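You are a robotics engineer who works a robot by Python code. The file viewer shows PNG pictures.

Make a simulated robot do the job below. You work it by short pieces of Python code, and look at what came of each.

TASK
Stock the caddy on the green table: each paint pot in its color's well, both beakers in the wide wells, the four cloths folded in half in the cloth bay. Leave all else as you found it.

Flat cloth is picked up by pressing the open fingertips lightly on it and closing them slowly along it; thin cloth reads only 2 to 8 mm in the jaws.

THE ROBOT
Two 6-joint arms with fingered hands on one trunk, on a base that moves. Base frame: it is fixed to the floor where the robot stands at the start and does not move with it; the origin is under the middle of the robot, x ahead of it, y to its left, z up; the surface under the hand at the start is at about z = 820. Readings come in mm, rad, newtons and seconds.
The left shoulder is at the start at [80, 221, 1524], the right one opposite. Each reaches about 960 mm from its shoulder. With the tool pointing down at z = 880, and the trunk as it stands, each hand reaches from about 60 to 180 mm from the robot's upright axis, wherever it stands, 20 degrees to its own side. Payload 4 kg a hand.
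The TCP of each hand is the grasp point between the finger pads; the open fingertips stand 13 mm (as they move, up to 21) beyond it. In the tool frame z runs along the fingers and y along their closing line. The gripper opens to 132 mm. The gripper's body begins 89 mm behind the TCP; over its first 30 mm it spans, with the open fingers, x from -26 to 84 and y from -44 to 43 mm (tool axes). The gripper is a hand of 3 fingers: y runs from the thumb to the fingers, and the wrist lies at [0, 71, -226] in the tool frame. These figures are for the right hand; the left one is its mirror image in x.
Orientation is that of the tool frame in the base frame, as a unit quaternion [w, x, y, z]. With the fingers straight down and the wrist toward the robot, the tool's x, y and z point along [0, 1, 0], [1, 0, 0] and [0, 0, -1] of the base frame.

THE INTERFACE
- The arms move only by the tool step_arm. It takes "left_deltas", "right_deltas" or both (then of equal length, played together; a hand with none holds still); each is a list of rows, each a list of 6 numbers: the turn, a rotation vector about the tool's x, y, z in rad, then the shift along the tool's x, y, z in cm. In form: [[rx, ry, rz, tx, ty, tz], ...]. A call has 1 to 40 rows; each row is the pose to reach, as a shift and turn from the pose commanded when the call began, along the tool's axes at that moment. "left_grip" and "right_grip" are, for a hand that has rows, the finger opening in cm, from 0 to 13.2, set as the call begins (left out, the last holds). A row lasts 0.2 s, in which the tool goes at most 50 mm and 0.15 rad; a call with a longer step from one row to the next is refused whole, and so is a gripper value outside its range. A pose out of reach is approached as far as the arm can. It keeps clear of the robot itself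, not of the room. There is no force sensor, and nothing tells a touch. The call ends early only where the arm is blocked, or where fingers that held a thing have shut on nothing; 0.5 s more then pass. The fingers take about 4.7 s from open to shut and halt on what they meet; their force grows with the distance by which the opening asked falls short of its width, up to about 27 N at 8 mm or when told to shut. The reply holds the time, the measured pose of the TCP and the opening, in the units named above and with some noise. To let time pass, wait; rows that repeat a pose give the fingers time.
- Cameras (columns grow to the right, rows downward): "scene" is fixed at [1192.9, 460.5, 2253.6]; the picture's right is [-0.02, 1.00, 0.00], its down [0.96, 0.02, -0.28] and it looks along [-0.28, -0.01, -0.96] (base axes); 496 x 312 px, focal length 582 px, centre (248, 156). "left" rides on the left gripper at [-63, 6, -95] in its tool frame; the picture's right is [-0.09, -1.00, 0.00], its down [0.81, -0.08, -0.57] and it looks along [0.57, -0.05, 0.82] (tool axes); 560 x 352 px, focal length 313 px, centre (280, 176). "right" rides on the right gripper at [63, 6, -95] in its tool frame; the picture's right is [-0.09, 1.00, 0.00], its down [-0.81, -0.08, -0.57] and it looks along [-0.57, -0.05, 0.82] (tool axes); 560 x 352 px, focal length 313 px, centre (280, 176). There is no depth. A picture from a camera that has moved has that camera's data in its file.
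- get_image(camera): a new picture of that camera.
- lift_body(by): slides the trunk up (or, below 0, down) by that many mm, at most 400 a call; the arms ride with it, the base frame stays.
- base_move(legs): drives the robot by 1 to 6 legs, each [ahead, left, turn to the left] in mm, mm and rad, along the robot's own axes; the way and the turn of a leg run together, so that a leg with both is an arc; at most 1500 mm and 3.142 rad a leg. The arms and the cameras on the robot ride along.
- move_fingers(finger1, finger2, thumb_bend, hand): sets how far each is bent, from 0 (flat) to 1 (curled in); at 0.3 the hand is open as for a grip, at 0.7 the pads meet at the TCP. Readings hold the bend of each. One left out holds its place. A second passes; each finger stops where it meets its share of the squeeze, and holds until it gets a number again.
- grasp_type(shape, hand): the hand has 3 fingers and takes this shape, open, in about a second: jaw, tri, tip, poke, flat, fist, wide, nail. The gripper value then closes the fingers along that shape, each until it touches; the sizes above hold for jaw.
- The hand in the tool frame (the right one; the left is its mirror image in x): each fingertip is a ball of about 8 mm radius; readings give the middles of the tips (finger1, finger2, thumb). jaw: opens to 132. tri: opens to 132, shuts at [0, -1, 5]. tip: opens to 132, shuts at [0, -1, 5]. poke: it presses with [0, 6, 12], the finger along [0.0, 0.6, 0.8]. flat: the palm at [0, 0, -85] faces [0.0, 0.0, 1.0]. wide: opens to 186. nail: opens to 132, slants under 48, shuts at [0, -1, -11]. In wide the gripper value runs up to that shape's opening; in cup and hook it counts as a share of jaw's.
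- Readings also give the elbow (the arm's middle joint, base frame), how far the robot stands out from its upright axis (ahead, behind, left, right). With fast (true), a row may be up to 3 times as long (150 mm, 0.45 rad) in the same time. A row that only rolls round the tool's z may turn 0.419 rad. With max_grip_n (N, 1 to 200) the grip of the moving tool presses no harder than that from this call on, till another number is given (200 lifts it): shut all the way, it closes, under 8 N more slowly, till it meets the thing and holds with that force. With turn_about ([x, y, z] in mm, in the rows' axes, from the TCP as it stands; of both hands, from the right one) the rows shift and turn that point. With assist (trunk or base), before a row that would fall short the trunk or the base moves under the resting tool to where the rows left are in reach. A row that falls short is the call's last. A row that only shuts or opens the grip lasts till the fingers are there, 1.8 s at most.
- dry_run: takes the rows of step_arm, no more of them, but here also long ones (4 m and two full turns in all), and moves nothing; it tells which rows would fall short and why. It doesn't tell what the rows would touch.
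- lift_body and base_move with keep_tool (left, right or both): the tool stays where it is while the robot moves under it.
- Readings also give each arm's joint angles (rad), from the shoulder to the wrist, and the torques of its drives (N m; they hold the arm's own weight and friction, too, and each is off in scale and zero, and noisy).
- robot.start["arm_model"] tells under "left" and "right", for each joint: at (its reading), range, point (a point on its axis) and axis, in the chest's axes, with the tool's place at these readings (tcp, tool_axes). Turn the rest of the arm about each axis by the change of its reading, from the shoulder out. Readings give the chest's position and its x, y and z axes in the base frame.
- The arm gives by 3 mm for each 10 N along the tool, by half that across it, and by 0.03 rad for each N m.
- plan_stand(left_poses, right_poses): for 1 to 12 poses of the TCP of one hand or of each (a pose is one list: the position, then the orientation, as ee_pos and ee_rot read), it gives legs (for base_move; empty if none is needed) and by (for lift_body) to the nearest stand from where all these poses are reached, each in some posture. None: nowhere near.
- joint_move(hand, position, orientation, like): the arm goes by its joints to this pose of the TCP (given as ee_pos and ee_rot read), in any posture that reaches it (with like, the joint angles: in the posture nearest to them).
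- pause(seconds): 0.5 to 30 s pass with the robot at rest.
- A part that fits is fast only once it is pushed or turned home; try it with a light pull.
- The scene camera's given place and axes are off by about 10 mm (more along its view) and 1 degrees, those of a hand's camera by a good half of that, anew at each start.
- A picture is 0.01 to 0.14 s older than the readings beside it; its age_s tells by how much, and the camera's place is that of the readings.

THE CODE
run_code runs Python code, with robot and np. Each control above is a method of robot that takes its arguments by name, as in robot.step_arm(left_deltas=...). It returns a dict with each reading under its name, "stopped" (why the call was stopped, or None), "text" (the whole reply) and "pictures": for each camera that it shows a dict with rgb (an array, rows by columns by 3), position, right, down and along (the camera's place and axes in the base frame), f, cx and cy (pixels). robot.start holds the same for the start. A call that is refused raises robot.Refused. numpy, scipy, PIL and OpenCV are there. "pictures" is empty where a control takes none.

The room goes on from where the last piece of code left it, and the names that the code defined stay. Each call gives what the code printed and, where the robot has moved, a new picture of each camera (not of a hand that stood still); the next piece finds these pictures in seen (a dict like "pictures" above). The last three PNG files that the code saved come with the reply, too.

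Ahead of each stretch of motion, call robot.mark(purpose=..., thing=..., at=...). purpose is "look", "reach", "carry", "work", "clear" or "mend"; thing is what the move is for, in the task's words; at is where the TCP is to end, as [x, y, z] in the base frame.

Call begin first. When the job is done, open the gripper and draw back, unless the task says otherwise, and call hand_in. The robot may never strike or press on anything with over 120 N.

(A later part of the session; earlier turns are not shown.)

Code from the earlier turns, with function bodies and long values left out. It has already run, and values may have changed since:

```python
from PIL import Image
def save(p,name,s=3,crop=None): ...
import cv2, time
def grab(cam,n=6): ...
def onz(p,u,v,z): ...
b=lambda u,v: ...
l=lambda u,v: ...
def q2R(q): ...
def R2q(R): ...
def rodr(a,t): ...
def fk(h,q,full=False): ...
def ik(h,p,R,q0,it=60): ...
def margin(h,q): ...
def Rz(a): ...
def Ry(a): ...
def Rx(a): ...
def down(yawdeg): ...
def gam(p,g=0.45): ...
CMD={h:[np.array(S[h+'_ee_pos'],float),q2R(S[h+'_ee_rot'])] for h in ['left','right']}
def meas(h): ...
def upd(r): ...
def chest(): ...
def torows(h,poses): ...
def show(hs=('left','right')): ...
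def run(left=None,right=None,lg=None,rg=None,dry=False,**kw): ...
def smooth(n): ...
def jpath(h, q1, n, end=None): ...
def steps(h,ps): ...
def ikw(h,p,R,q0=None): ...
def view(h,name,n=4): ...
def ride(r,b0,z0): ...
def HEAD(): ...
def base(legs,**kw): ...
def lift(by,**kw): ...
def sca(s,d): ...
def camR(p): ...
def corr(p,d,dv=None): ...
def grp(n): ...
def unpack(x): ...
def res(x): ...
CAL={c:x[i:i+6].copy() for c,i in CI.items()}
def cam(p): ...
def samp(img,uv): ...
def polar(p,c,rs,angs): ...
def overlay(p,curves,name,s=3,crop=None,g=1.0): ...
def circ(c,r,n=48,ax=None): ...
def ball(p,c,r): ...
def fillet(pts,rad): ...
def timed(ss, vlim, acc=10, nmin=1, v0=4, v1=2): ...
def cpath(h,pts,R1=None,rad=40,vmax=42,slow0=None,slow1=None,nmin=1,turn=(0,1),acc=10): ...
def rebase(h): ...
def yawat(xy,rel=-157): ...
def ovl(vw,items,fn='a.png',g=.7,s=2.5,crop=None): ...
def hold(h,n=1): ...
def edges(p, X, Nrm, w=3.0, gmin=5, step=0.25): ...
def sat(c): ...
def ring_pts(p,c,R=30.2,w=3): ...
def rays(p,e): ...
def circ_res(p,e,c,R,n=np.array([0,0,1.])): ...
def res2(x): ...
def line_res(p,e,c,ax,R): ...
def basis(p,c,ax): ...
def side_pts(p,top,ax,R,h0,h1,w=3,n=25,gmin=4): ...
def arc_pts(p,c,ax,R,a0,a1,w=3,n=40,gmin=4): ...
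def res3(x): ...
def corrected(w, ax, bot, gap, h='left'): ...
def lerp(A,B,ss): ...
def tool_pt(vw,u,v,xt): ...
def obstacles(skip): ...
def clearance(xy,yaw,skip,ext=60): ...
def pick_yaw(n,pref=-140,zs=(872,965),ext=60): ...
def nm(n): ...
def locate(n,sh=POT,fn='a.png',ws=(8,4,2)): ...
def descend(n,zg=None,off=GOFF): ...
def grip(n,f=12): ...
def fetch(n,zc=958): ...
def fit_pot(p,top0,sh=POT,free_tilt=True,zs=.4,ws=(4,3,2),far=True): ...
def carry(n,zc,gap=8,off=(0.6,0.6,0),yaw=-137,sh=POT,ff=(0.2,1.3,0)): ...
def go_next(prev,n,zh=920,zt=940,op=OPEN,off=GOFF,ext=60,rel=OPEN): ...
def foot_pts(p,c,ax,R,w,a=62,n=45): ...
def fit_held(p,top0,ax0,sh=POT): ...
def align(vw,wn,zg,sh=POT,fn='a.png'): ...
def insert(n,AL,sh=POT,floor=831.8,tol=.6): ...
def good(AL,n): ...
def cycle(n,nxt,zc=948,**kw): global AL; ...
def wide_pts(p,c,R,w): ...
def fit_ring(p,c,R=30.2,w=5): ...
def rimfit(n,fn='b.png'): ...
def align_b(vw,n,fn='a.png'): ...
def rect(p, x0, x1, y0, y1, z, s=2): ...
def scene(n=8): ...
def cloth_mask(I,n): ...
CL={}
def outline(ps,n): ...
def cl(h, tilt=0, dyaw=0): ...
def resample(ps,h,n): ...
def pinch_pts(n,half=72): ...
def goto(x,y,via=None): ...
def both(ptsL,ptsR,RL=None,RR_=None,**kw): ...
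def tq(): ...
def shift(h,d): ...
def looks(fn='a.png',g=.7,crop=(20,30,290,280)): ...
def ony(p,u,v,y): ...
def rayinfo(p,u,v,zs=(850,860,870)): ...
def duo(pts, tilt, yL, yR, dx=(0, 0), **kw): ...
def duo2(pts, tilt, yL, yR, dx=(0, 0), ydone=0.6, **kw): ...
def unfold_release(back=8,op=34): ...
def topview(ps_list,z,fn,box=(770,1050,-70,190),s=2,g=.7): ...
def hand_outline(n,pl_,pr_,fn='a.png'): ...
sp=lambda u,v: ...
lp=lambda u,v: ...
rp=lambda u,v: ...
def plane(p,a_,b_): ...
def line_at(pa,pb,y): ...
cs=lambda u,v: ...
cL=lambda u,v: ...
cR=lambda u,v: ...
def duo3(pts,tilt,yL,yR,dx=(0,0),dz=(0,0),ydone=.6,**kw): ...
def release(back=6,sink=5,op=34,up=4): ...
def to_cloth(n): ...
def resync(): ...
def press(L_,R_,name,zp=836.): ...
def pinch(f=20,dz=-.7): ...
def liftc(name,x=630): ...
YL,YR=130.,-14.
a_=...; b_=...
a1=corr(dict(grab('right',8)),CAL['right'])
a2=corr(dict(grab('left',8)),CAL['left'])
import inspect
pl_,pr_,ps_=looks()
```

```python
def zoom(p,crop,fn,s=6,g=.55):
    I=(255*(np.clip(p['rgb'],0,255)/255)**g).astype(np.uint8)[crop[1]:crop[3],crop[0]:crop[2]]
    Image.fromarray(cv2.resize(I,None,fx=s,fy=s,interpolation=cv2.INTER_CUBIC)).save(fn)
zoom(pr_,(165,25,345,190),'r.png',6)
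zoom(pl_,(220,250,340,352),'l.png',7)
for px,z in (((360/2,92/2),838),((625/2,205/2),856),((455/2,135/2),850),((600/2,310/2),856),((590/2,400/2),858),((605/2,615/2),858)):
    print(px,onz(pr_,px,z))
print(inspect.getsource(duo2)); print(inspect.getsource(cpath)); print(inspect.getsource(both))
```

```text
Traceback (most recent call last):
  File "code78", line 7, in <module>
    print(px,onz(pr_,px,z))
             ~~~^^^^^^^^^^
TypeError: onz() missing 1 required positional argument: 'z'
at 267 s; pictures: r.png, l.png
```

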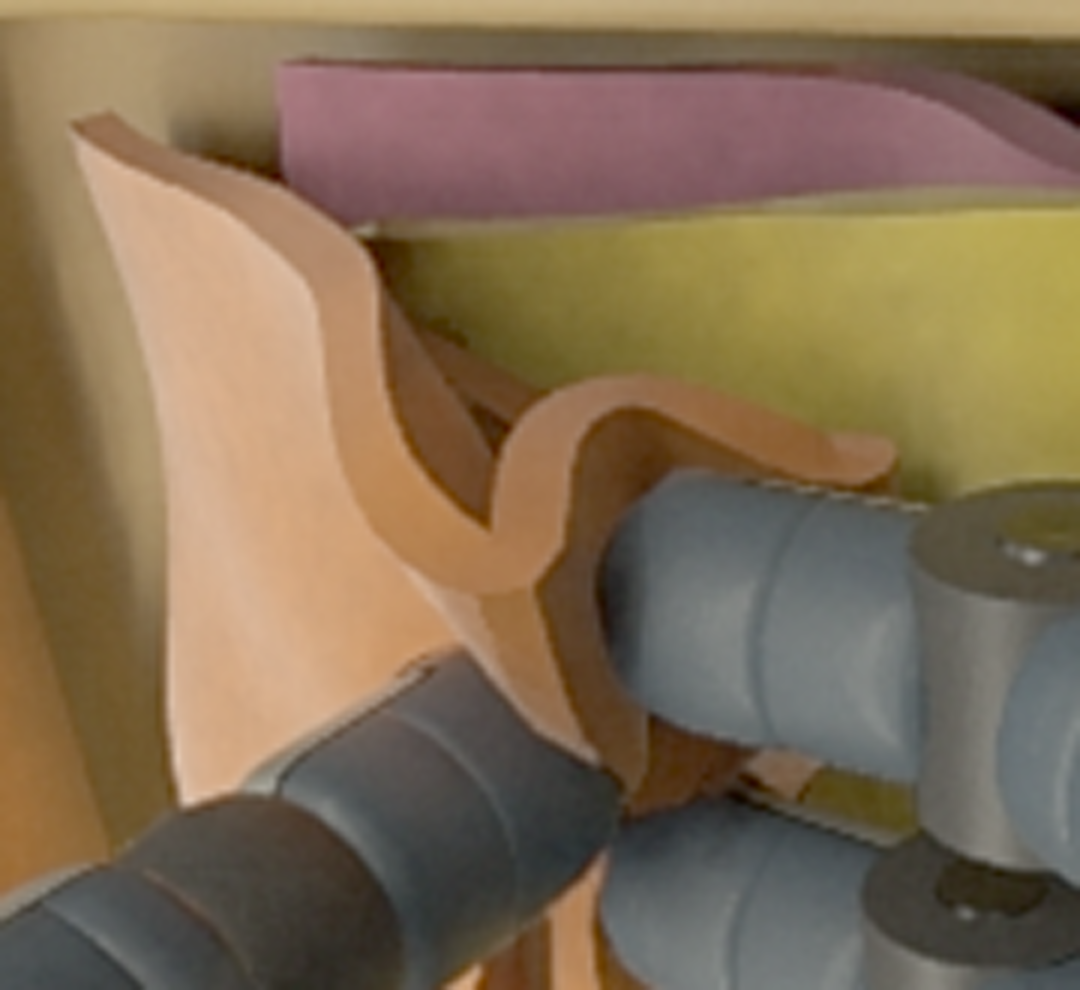

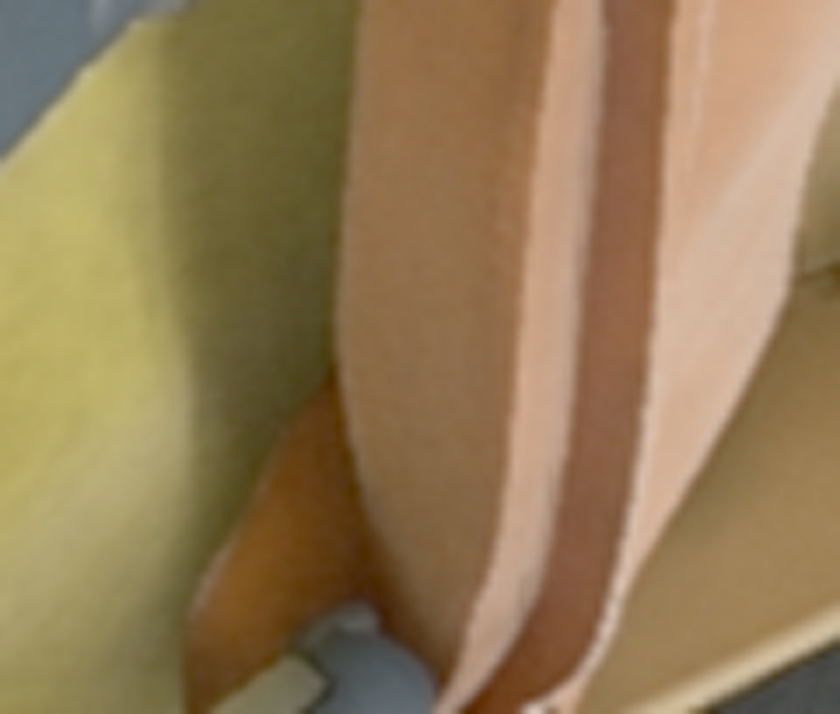

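```python
for nm,px,z in (('top corner',(179,46),836),('back loop',(313,101),858),('last seen',(236,81),850),('fold top',(247,120),885),('inner',(298,155),856),('mid lower',(295,200),858),('mid lower2',(302,307),858),('yellow corner',(226,63),847),('pink corner',(212,36),838)):
    print(nm,onz(pr_,px[0],px[1],z))
for nm,px,z in (('L top corner',(408,56),838),('L low corner',(398,48),834),('L loop',(299,73),855),('flare',(247,342),858),('flare0',(268,303),856)):
    print(nm,onz(pl_,px[0],px[1],z))
```

```text
top corner [1001.77  -41.39  836.  ]
back loop [914.29 -28.14 858.  ]
last seen [956.84 -30.28 850.  ]
fold top [928.39 -30.11 885.  ]
inner [923.49   0.4  856.  ]
mid lower [925.8   27.12 858.  ]
mid lower2 [926.55 124.47 858.  ]
yellow corner [963.2  -37.44 847.  ]
pink corner [975.96 -47.3  838.  ]
L top corner [1007.1  154.4  838. ]
L low corner [1002.94  157.35  834.  ]
L loop [933.75 156.42 855.  ]
flare [916.94 -19.49 858.  ]
flare0 [930.93  13.69 856.  ]
at 267 s; pictures: none, as the robot has not moved
```

```python
L=CMD['left'][0].copy(); R_=CMD['right'][0].copy(); print(L,R_)
robot.mark(purpose='work',thing='orange cloth',at=[898.,float(L[1]),880.])
fs=(.12,.32,.55,.78,.94,1)
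a_=[shift('left',np.array([898-L[0],0,880-L[2]])*f) for f in fs]
b_=[shift('right',np.array([893-R_[0],0,884-R_[2]])*f) for f in fs]
run(a_,b_); show(); tq()
pl_,pr_,ps_=looks()
zoom(pr_,(135,15,345,190),'r.png',5)
```

```text
[915. 130. 876.] [919. -14. 880.]
left pos [897.2 130.4 879.8] err [-0.8  0.4 -0.2] roterr(mrad) [ 1.  3. -4.] open 6.8 q [-0.25  0.37  1.54 -0.33 -0.78 -2.81]
right pos [892.9 -14.2 883.8] err [-0.1 -0.2 -0.2] roterr(mrad) [ 0. -4.  6.] open 7.7 q [-0.34  0.39  1.51 -0.43 -0.8  -2.7 ]
t 268.5 base [158.6, 34.9, -0.0] chest [162.5, 35.3, 1308.6]
tq L 16.92 9.33 0.9 R 13.17 10.01 0.96
at 268 s; pictures: scene, right, left, a.png, r.png
```

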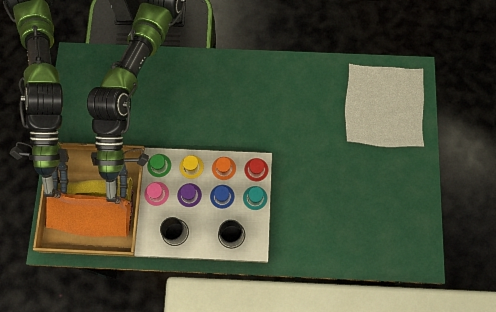

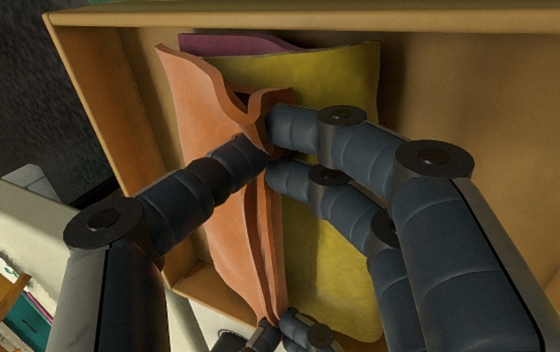

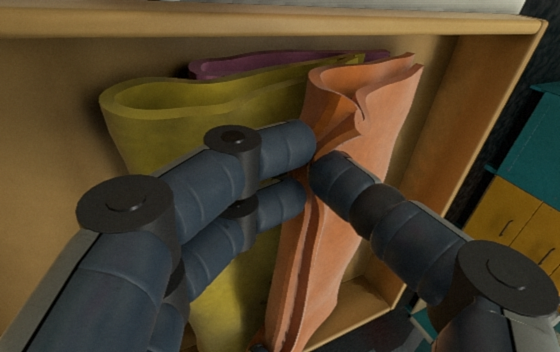

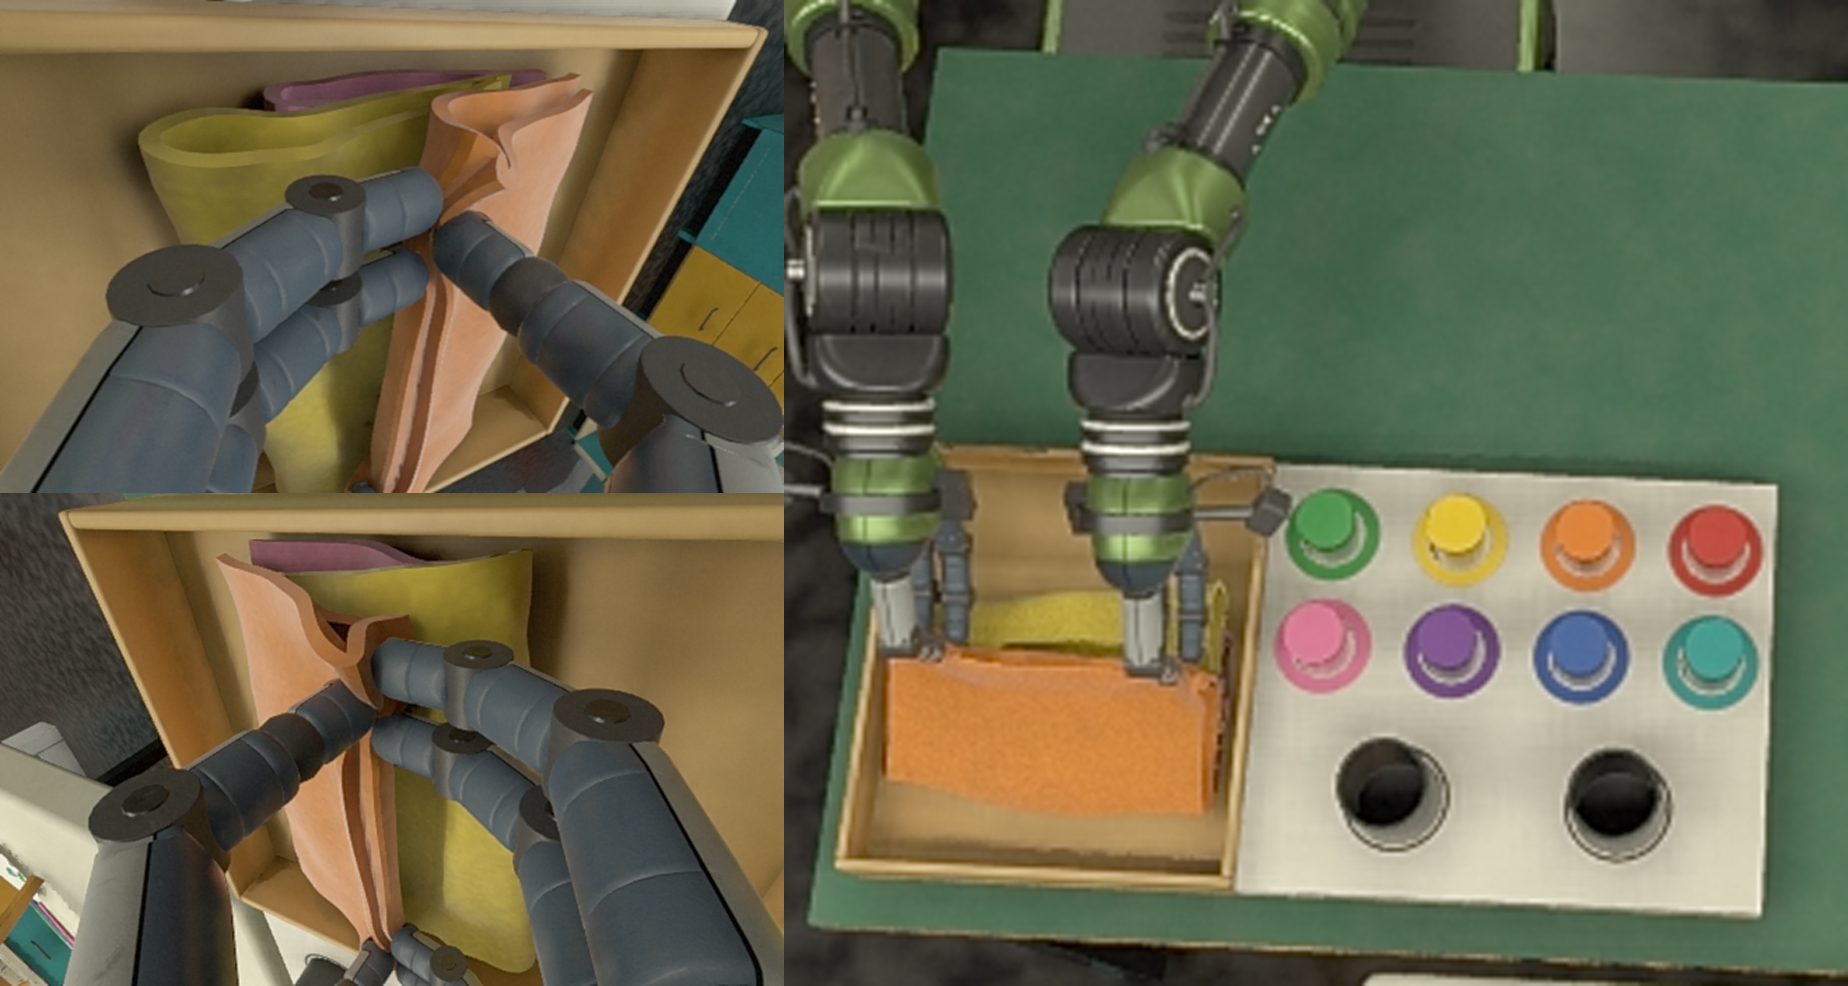

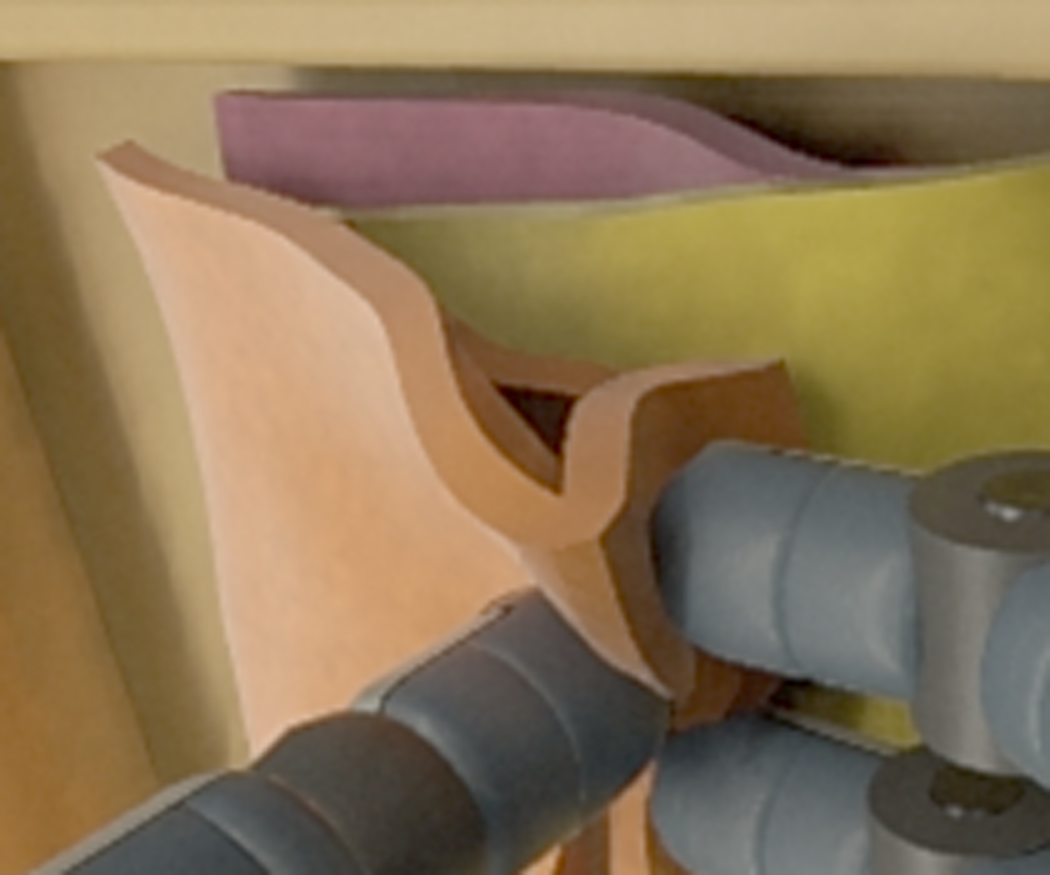

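```python
for nm,px,z in (('top corner',(157,45),838),('back loop',(291,87.4),863),('last seen',(225,79),853),('fold top',(245,120),889),('bend',(262,92),880),('pink corner',(178.5,34),838),('yellow corner',(201,57),847)):
    print(nm,onz(pr_,px[0],px[1],z))
for nm,px,z in (('L top corner',(421,65),841),('L low corner',(413,54),836),('L loop',(309,72),858)):
    print(nm,onz(pl_,px[0],px[1],z))
topview([pl_,pr_,ps_],848,'t.png')
```

```text
top corner [994.5  -41.35 838.  ]
back loop [897.42 -33.78 863.  ]
last seen [937.95 -30.85 853.  ]
fold top [903.29 -30.56 889.  ]
bend [900.48 -37.82 880.  ]
pink corner [975.78 -47.45 838.  ]
yellow corner [955.43 -38.78 847.  ]
L top corner [1001.45  149.75  841.  ]
L low corner [998.76 154.09 836.  ]
L loop [920.57 156.93 858.  ]
at 268 s; pictures: t.png
```

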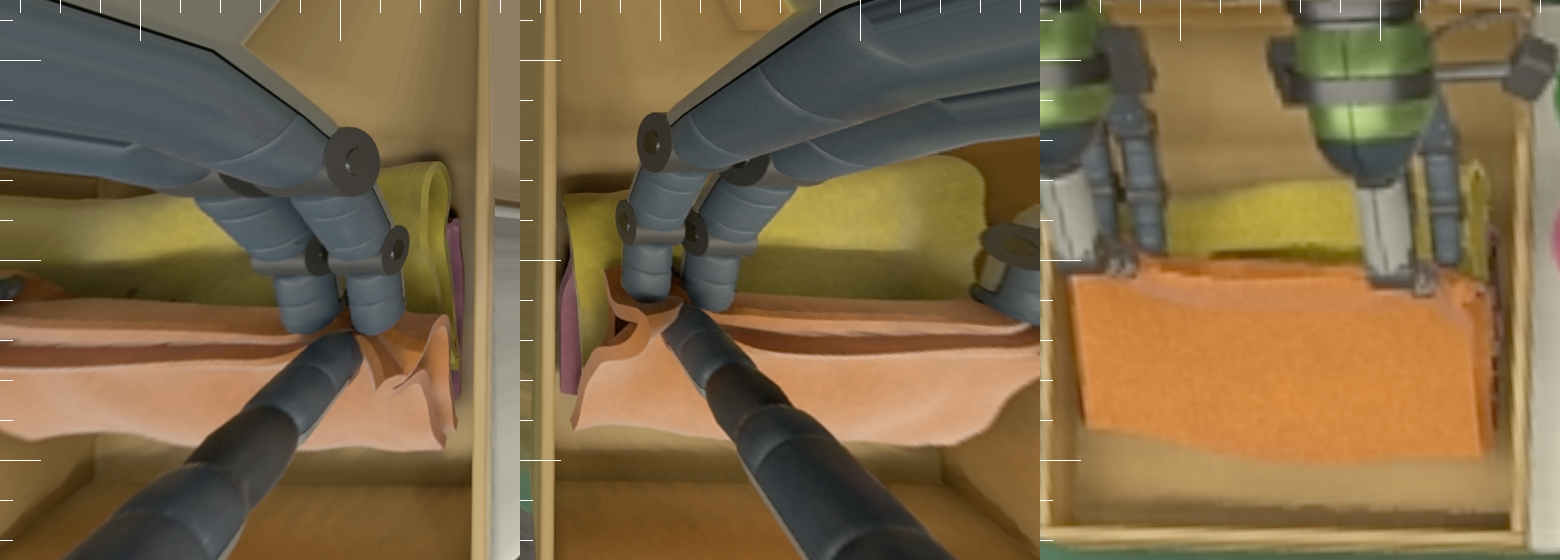

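```python
release(back=8,sink=2,op=30,up=7)
x0=CMD['left'][0][0]-2
a_,b_=duo3([(x0-16,912),(x0-62,945)],18,128,-16,rad=15,vmax=22,slow0=(20,9),turn=(.3,1))
run(a_,b_); show()
pl_,pr_,ps_=looks()
topview([pl_,pr_,ps_],852,'t.png')
```

```text
28.8 29.7
left pos [824.1 128.7 945.3] err [-0.9  0.7  0.3] roterr(mrad) [ 3. -1. -2.] open 29.0 q [-0.28  0.35  1.85 -0.25 -1.21 -2.9 ]
right pos [824.7 -16.8 945.8] err [-0.3 -0.8  0.8] roterr(mrad) [-3. -4.  2.] open 29.7 q [-0.36  0.38  1.8  -0.33 -1.21 -2.83]
t 272.9 base [158.6, 34.9, -0.0] chest [162.3, 35.3, 1308.7]
at 273 s; pictures: scene, right, left, a.png, t.png
```

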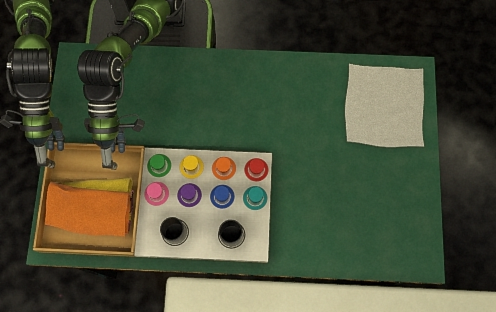

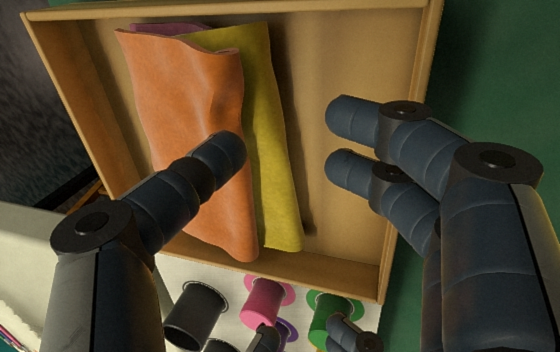

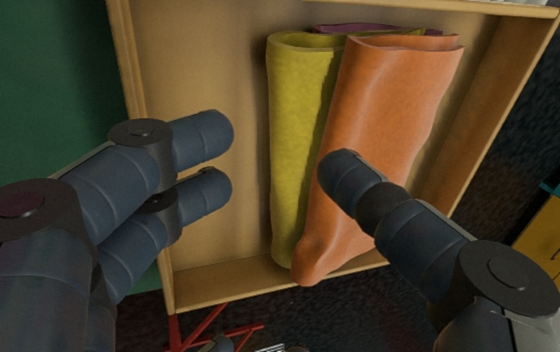

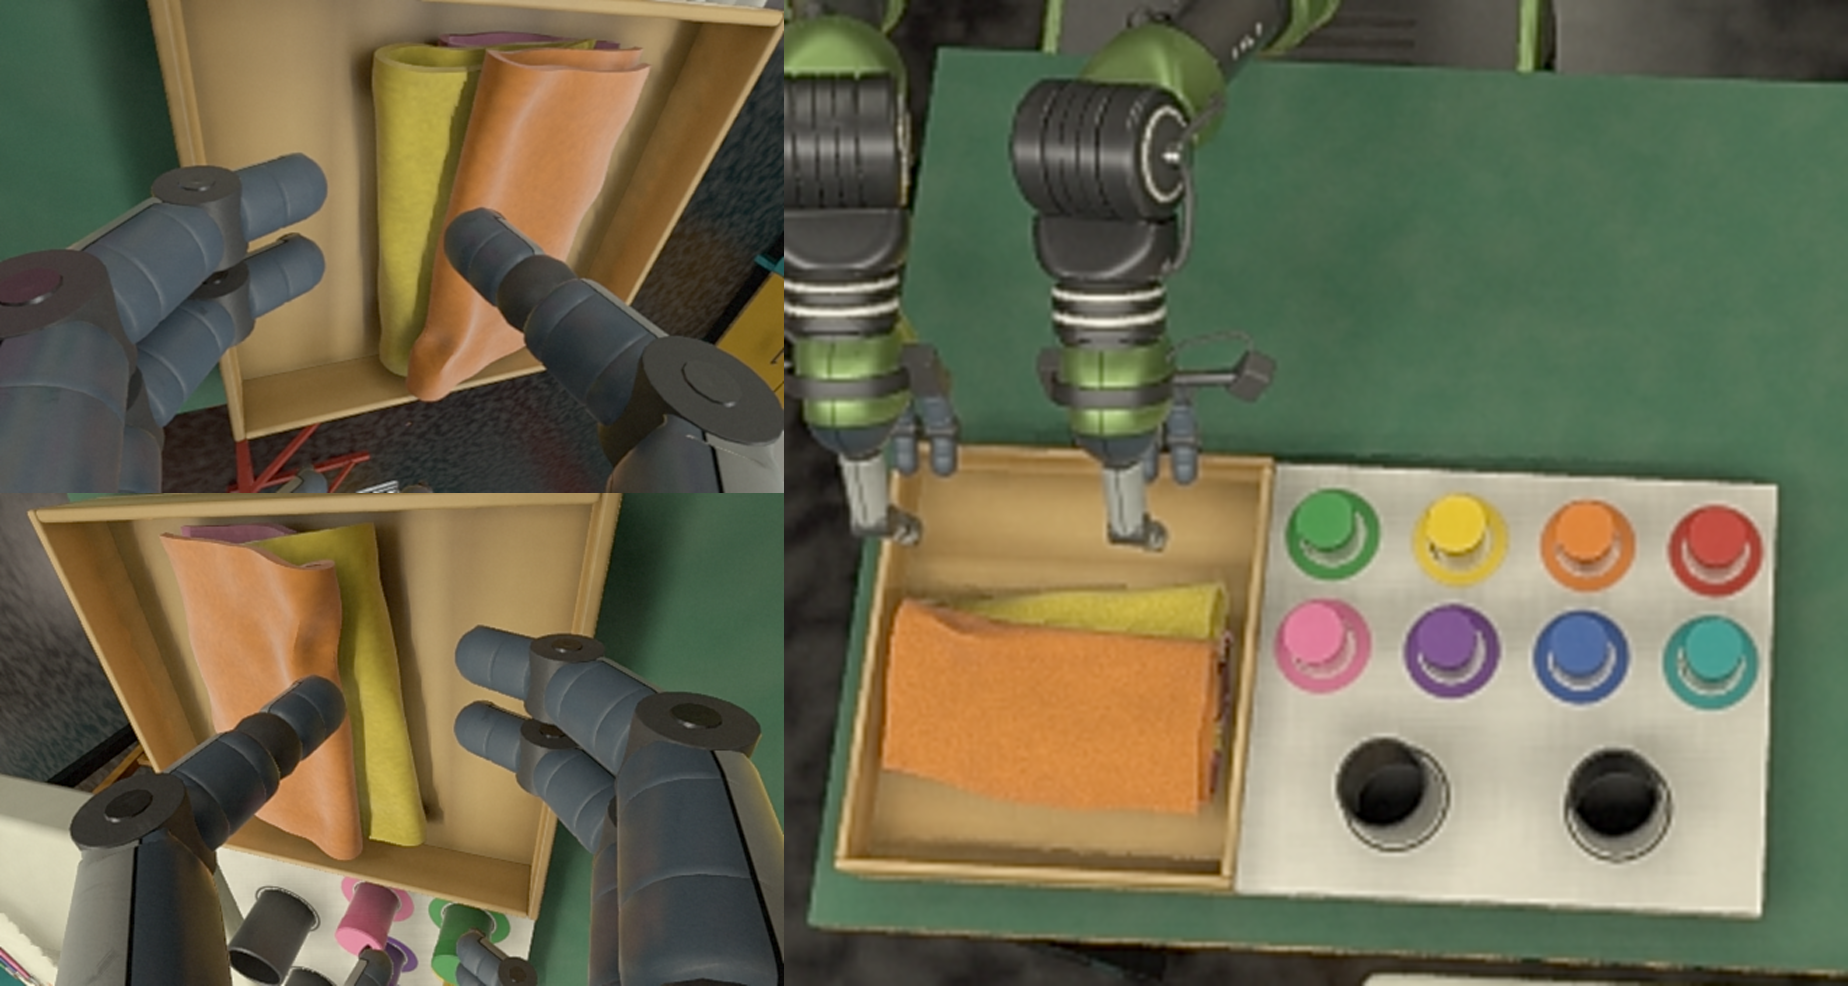

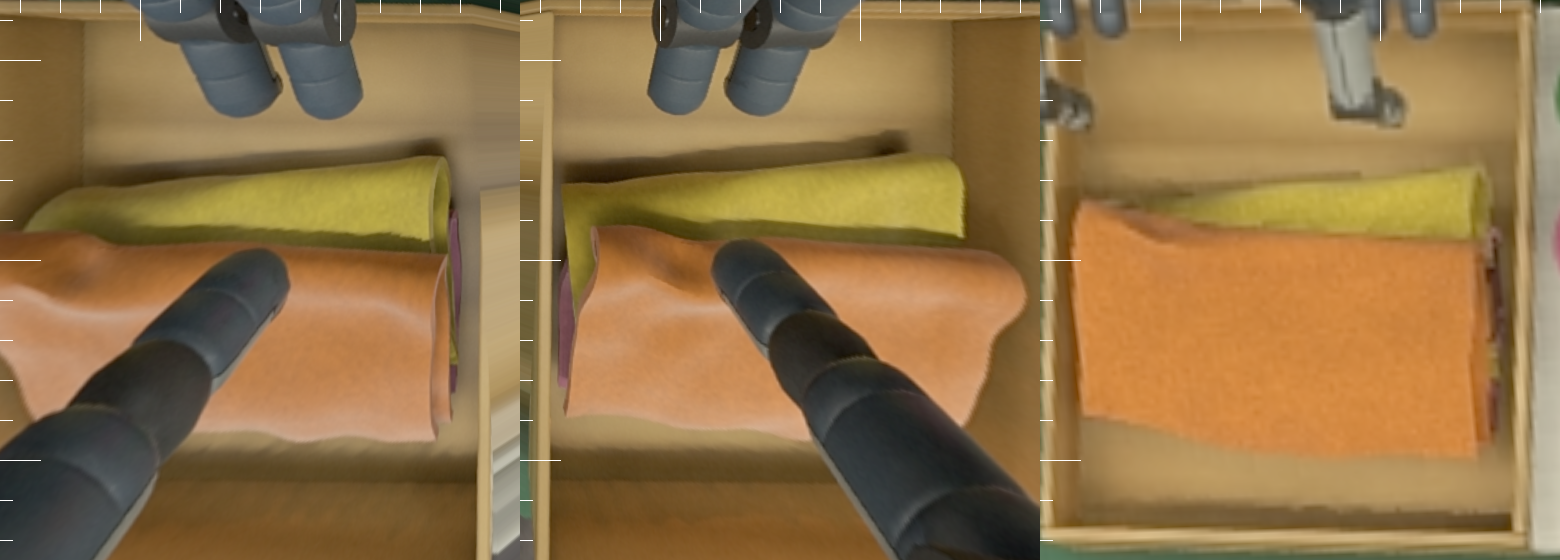

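```python
zoom(pl_,(240,10,480,130),'l.png',5,.7); zoom(pr_,(100,10,300,130),'r.png',6,.7)
topview([pl_,pr_,ps_],880,'t.png')
```

```text
at 273 s; pictures: l.png, r.png, t.png
```

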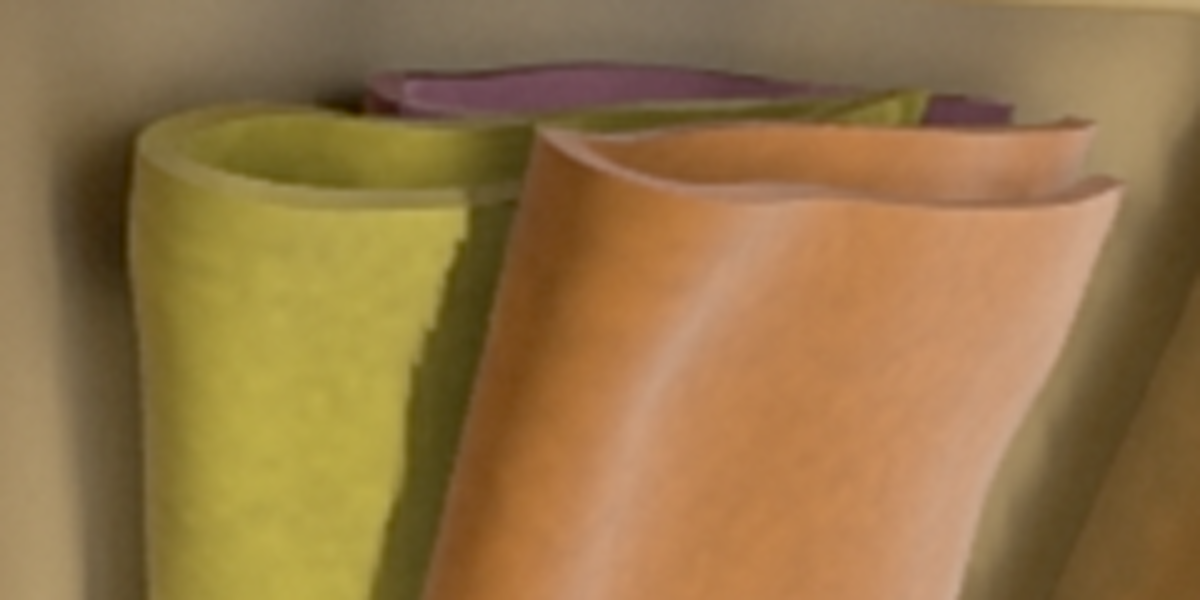

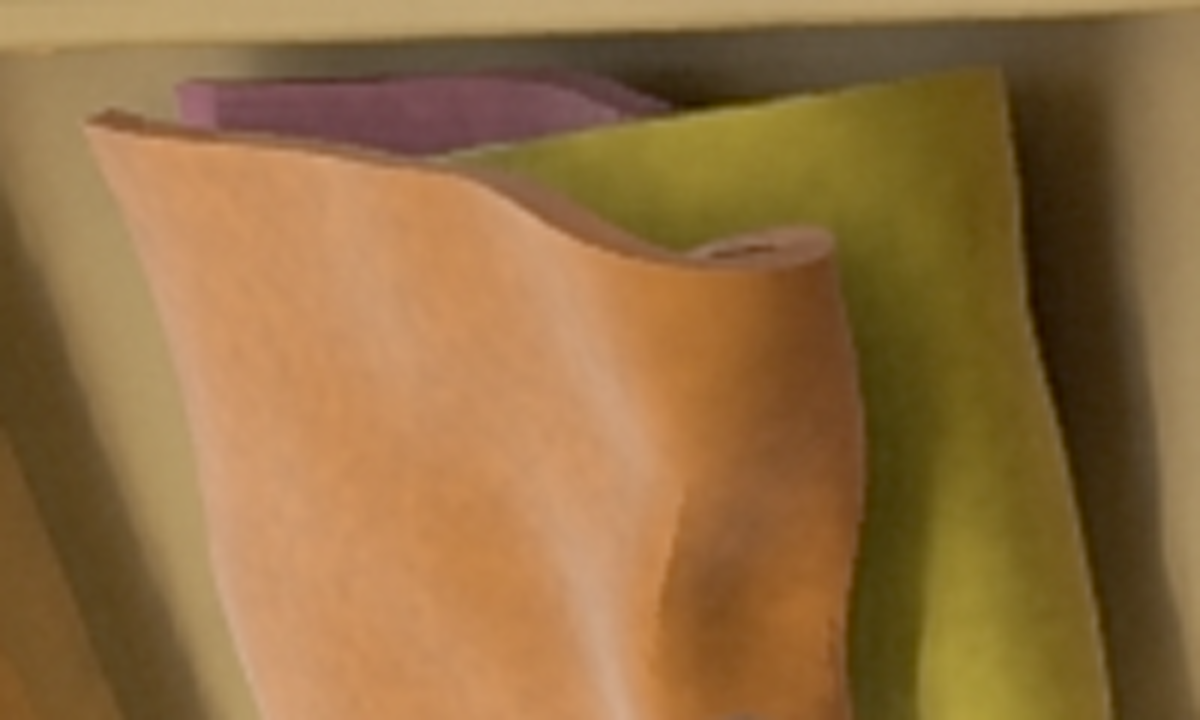

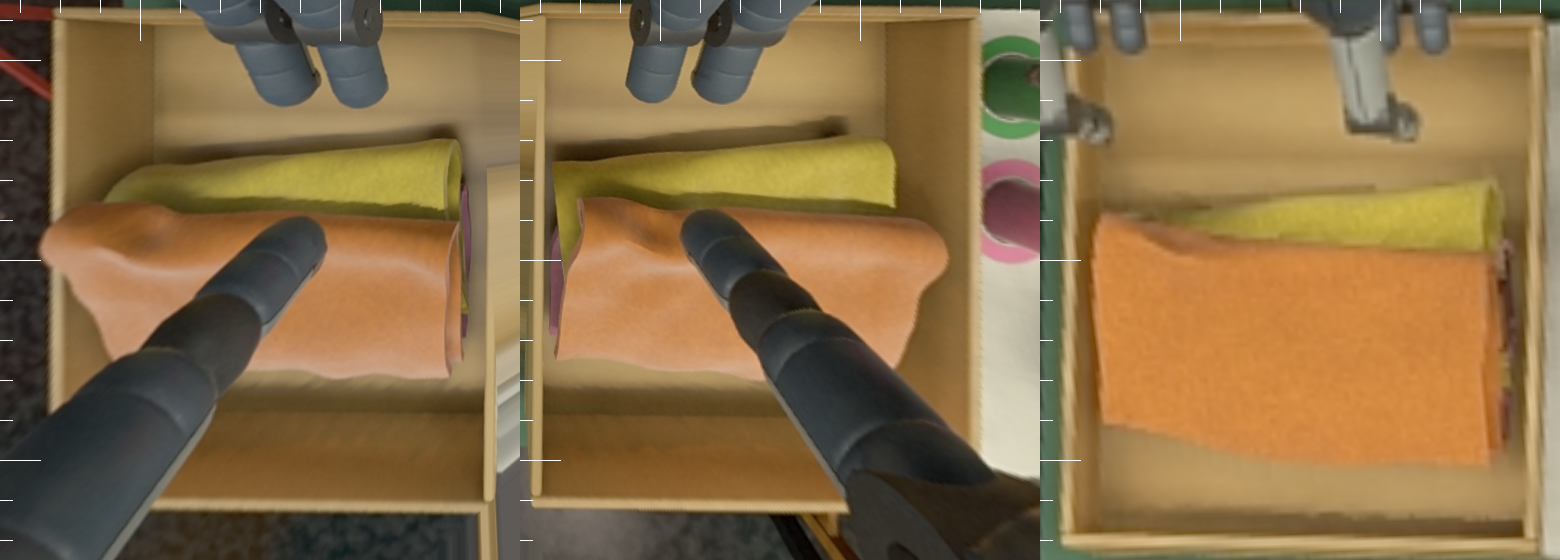

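```python
to_cloth('white')
pl_,pr_,ps_=looks(fn='b.png',crop=(250,0,496,260))
hand_outline('white',pl_,pr_)
print(pinch_pts('white'),CL['white'])
```

```text
left pos [625.3 870.8 905.3] err [ 2.4  -2.91  0.4 ] roterr(mrad) [-1.  4.  0.] open 41.4 q [-0.43  0.09  2.19 -0.26 -1.65 -2.82]
right pos [620.9 727.  904.3] err [ 1.63 -2.66 -0.6 ] roterr(mrad) [ 2. -2. -0.] open 41.1 q [-0.44  0.08  2.21 -0.27 -1.65 -2.81]
t 279.7 base [153.5, 795.4, 0.017] chest [157.9, 793.0, 1308.6]
({'left': array([629.25, 864.  ]), 'right': array([624., 720.])}, np.float64(792.0)) {'c': array([627.74, 793.77]), 'e': array([[512.25, 731.25],
       [514.75, 733.25],
       [517.25, 738.25],
       [517.75, 742.25],
       [518.75, 739.75],
       [521.25, 737.25],
       [520.75, 737.75]]), 'ys': (np.float64(689.75), np.float64(894.25))}
at 280 s; pictures: scene, right, left, b.png, a.png
```

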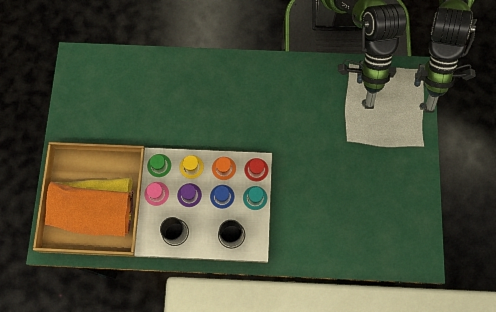

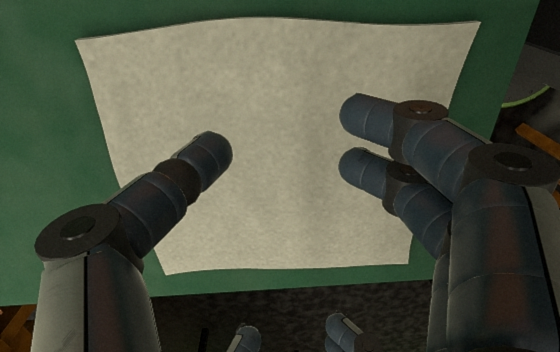

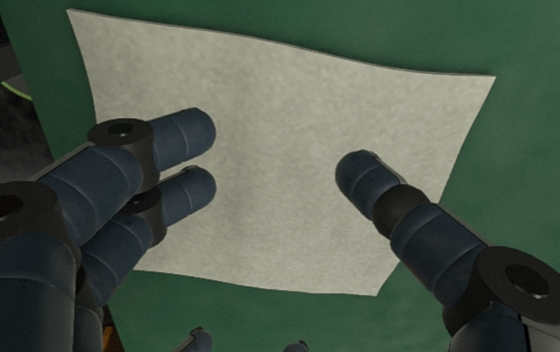

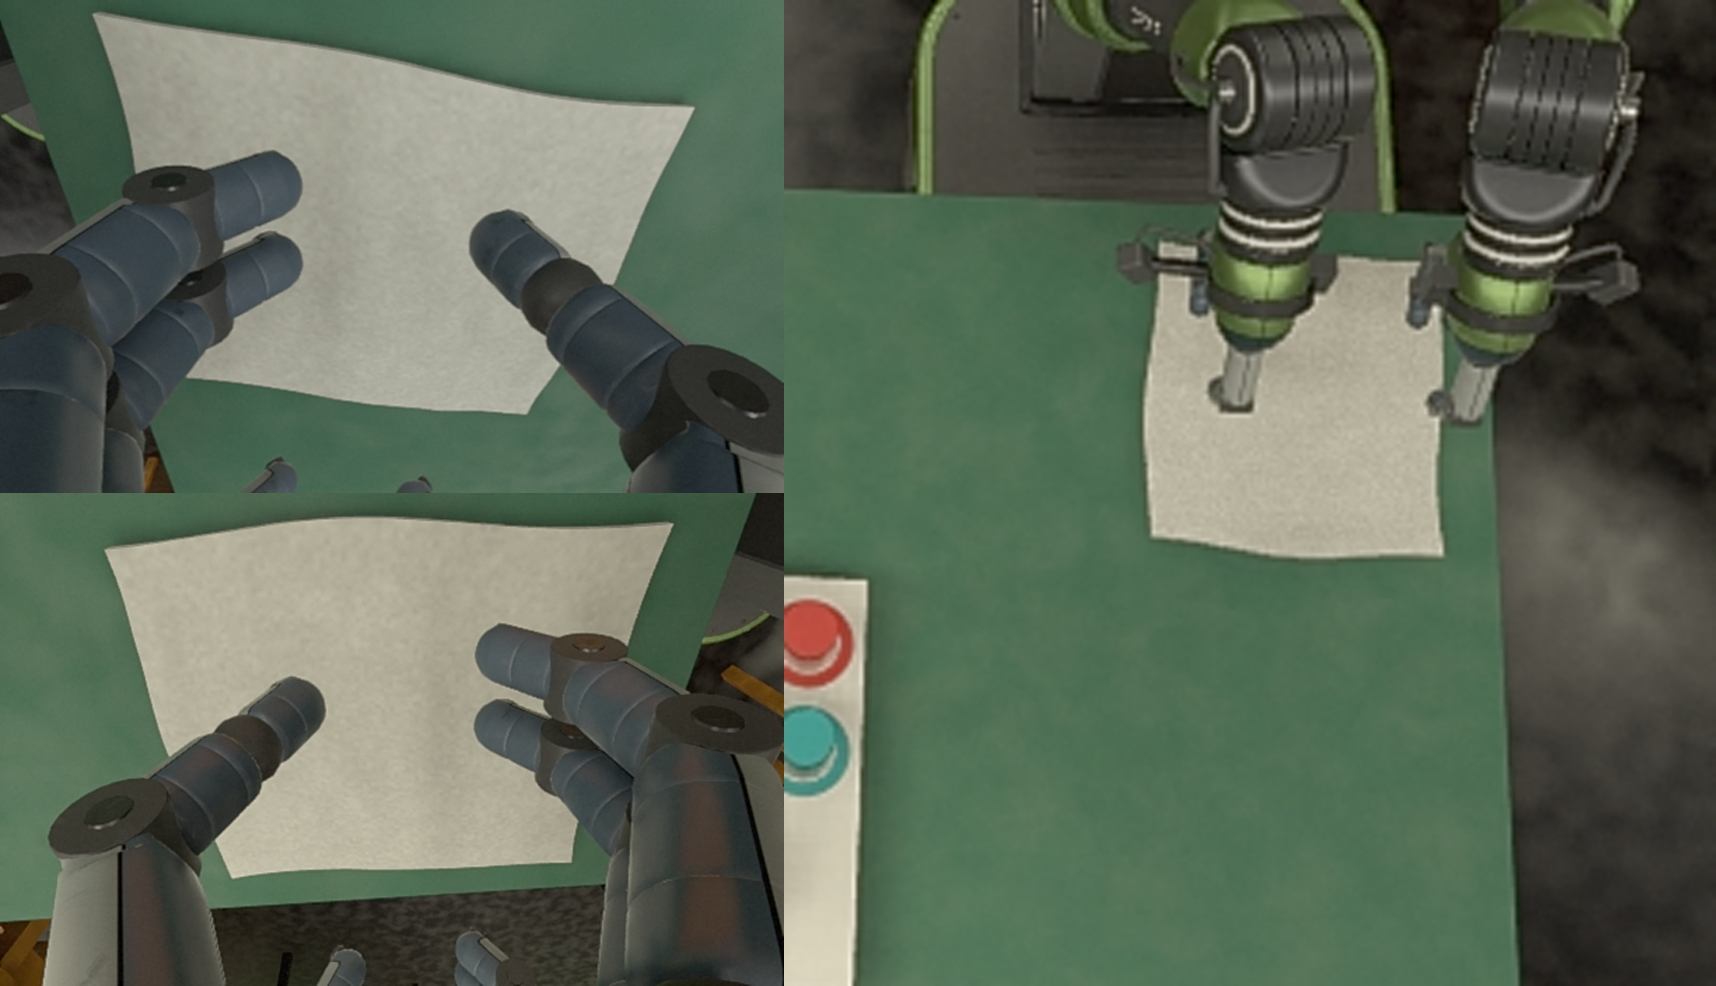

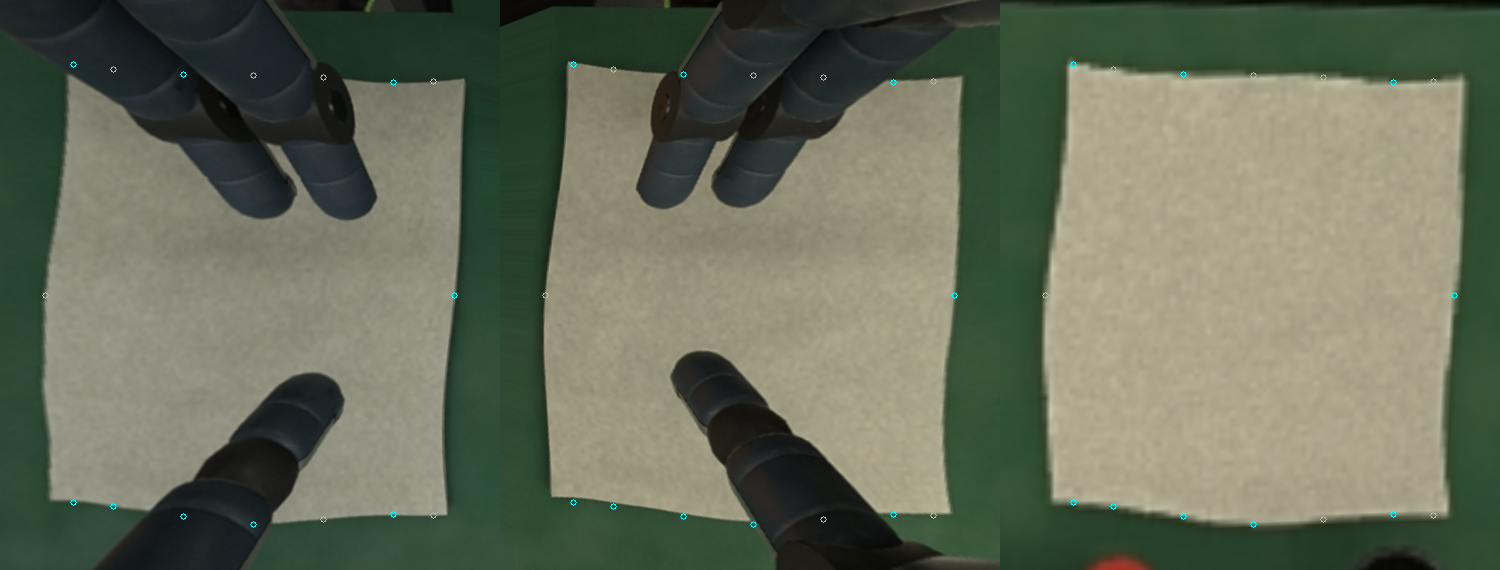

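```python
press([632.5,864.],[626.,720.],'white',834.8)
pinch()
pl_,pr_,ps_=looks(crop=(250,0,496,260))
```

```text
left pos [632.3 864.8 836.9] err [-0.2  0.8  2.1] roterr(mrad) [ 0. -6.  3.] open 41.8 q [-0.44  0.02  2.05 -0.27 -1.44 -2.76]
right pos [625.5 720.8 837. ] err [-0.5  0.8  2.2] roterr(mrad) [ 1. -2.  3.] open 41.4 q [-0.41 -0.01  2.08 -0.26 -1.45 -2.77]
t 281.4 base [153.4, 795.4, 0.017] chest [157.1, 794.1, 1308.8]
tq L 7.57 6.6 0.42 R 4.76 7.45 0.42
[[-12.3, 29.0, 4.3], [12.5, 29.4, 4.8], [0.2, -29.8, 3.9]] [[11.9, 29.8, 5.1], [-12.5, 29.5, 5.0], [-0.2, -30.3, 5.0]]
left pos [631.7 864.7 835.5] err [-0.8  0.7  1.4] roterr(mrad) [-3. -4.  3.] open 10.6 q [-0.44  0.02  2.04 -0.26 -1.44 -2.77]
right pos [626.  720.9 835.4] err [0.  0.9 1.3] roterr(mrad) [ 1. -2.  6.] open 9.5 q [-0.41 -0.01  2.08 -0.26 -1.44 -2.77]
t 284.9 base [153.4, 795.4, 0.017] chest [156.7, 794.0, 1308.7]
[[-12.6, 5.3, 2.9], [11.8, 2.3, 3.4], [0.2, -13.4, 1.3]] [[12.1, 5.7, 2.2], [-12.0, 2.4, 4.5], [1.1, -10.8, 0.3]]
at 285 s; pictures: scene, right, left, a.png
```

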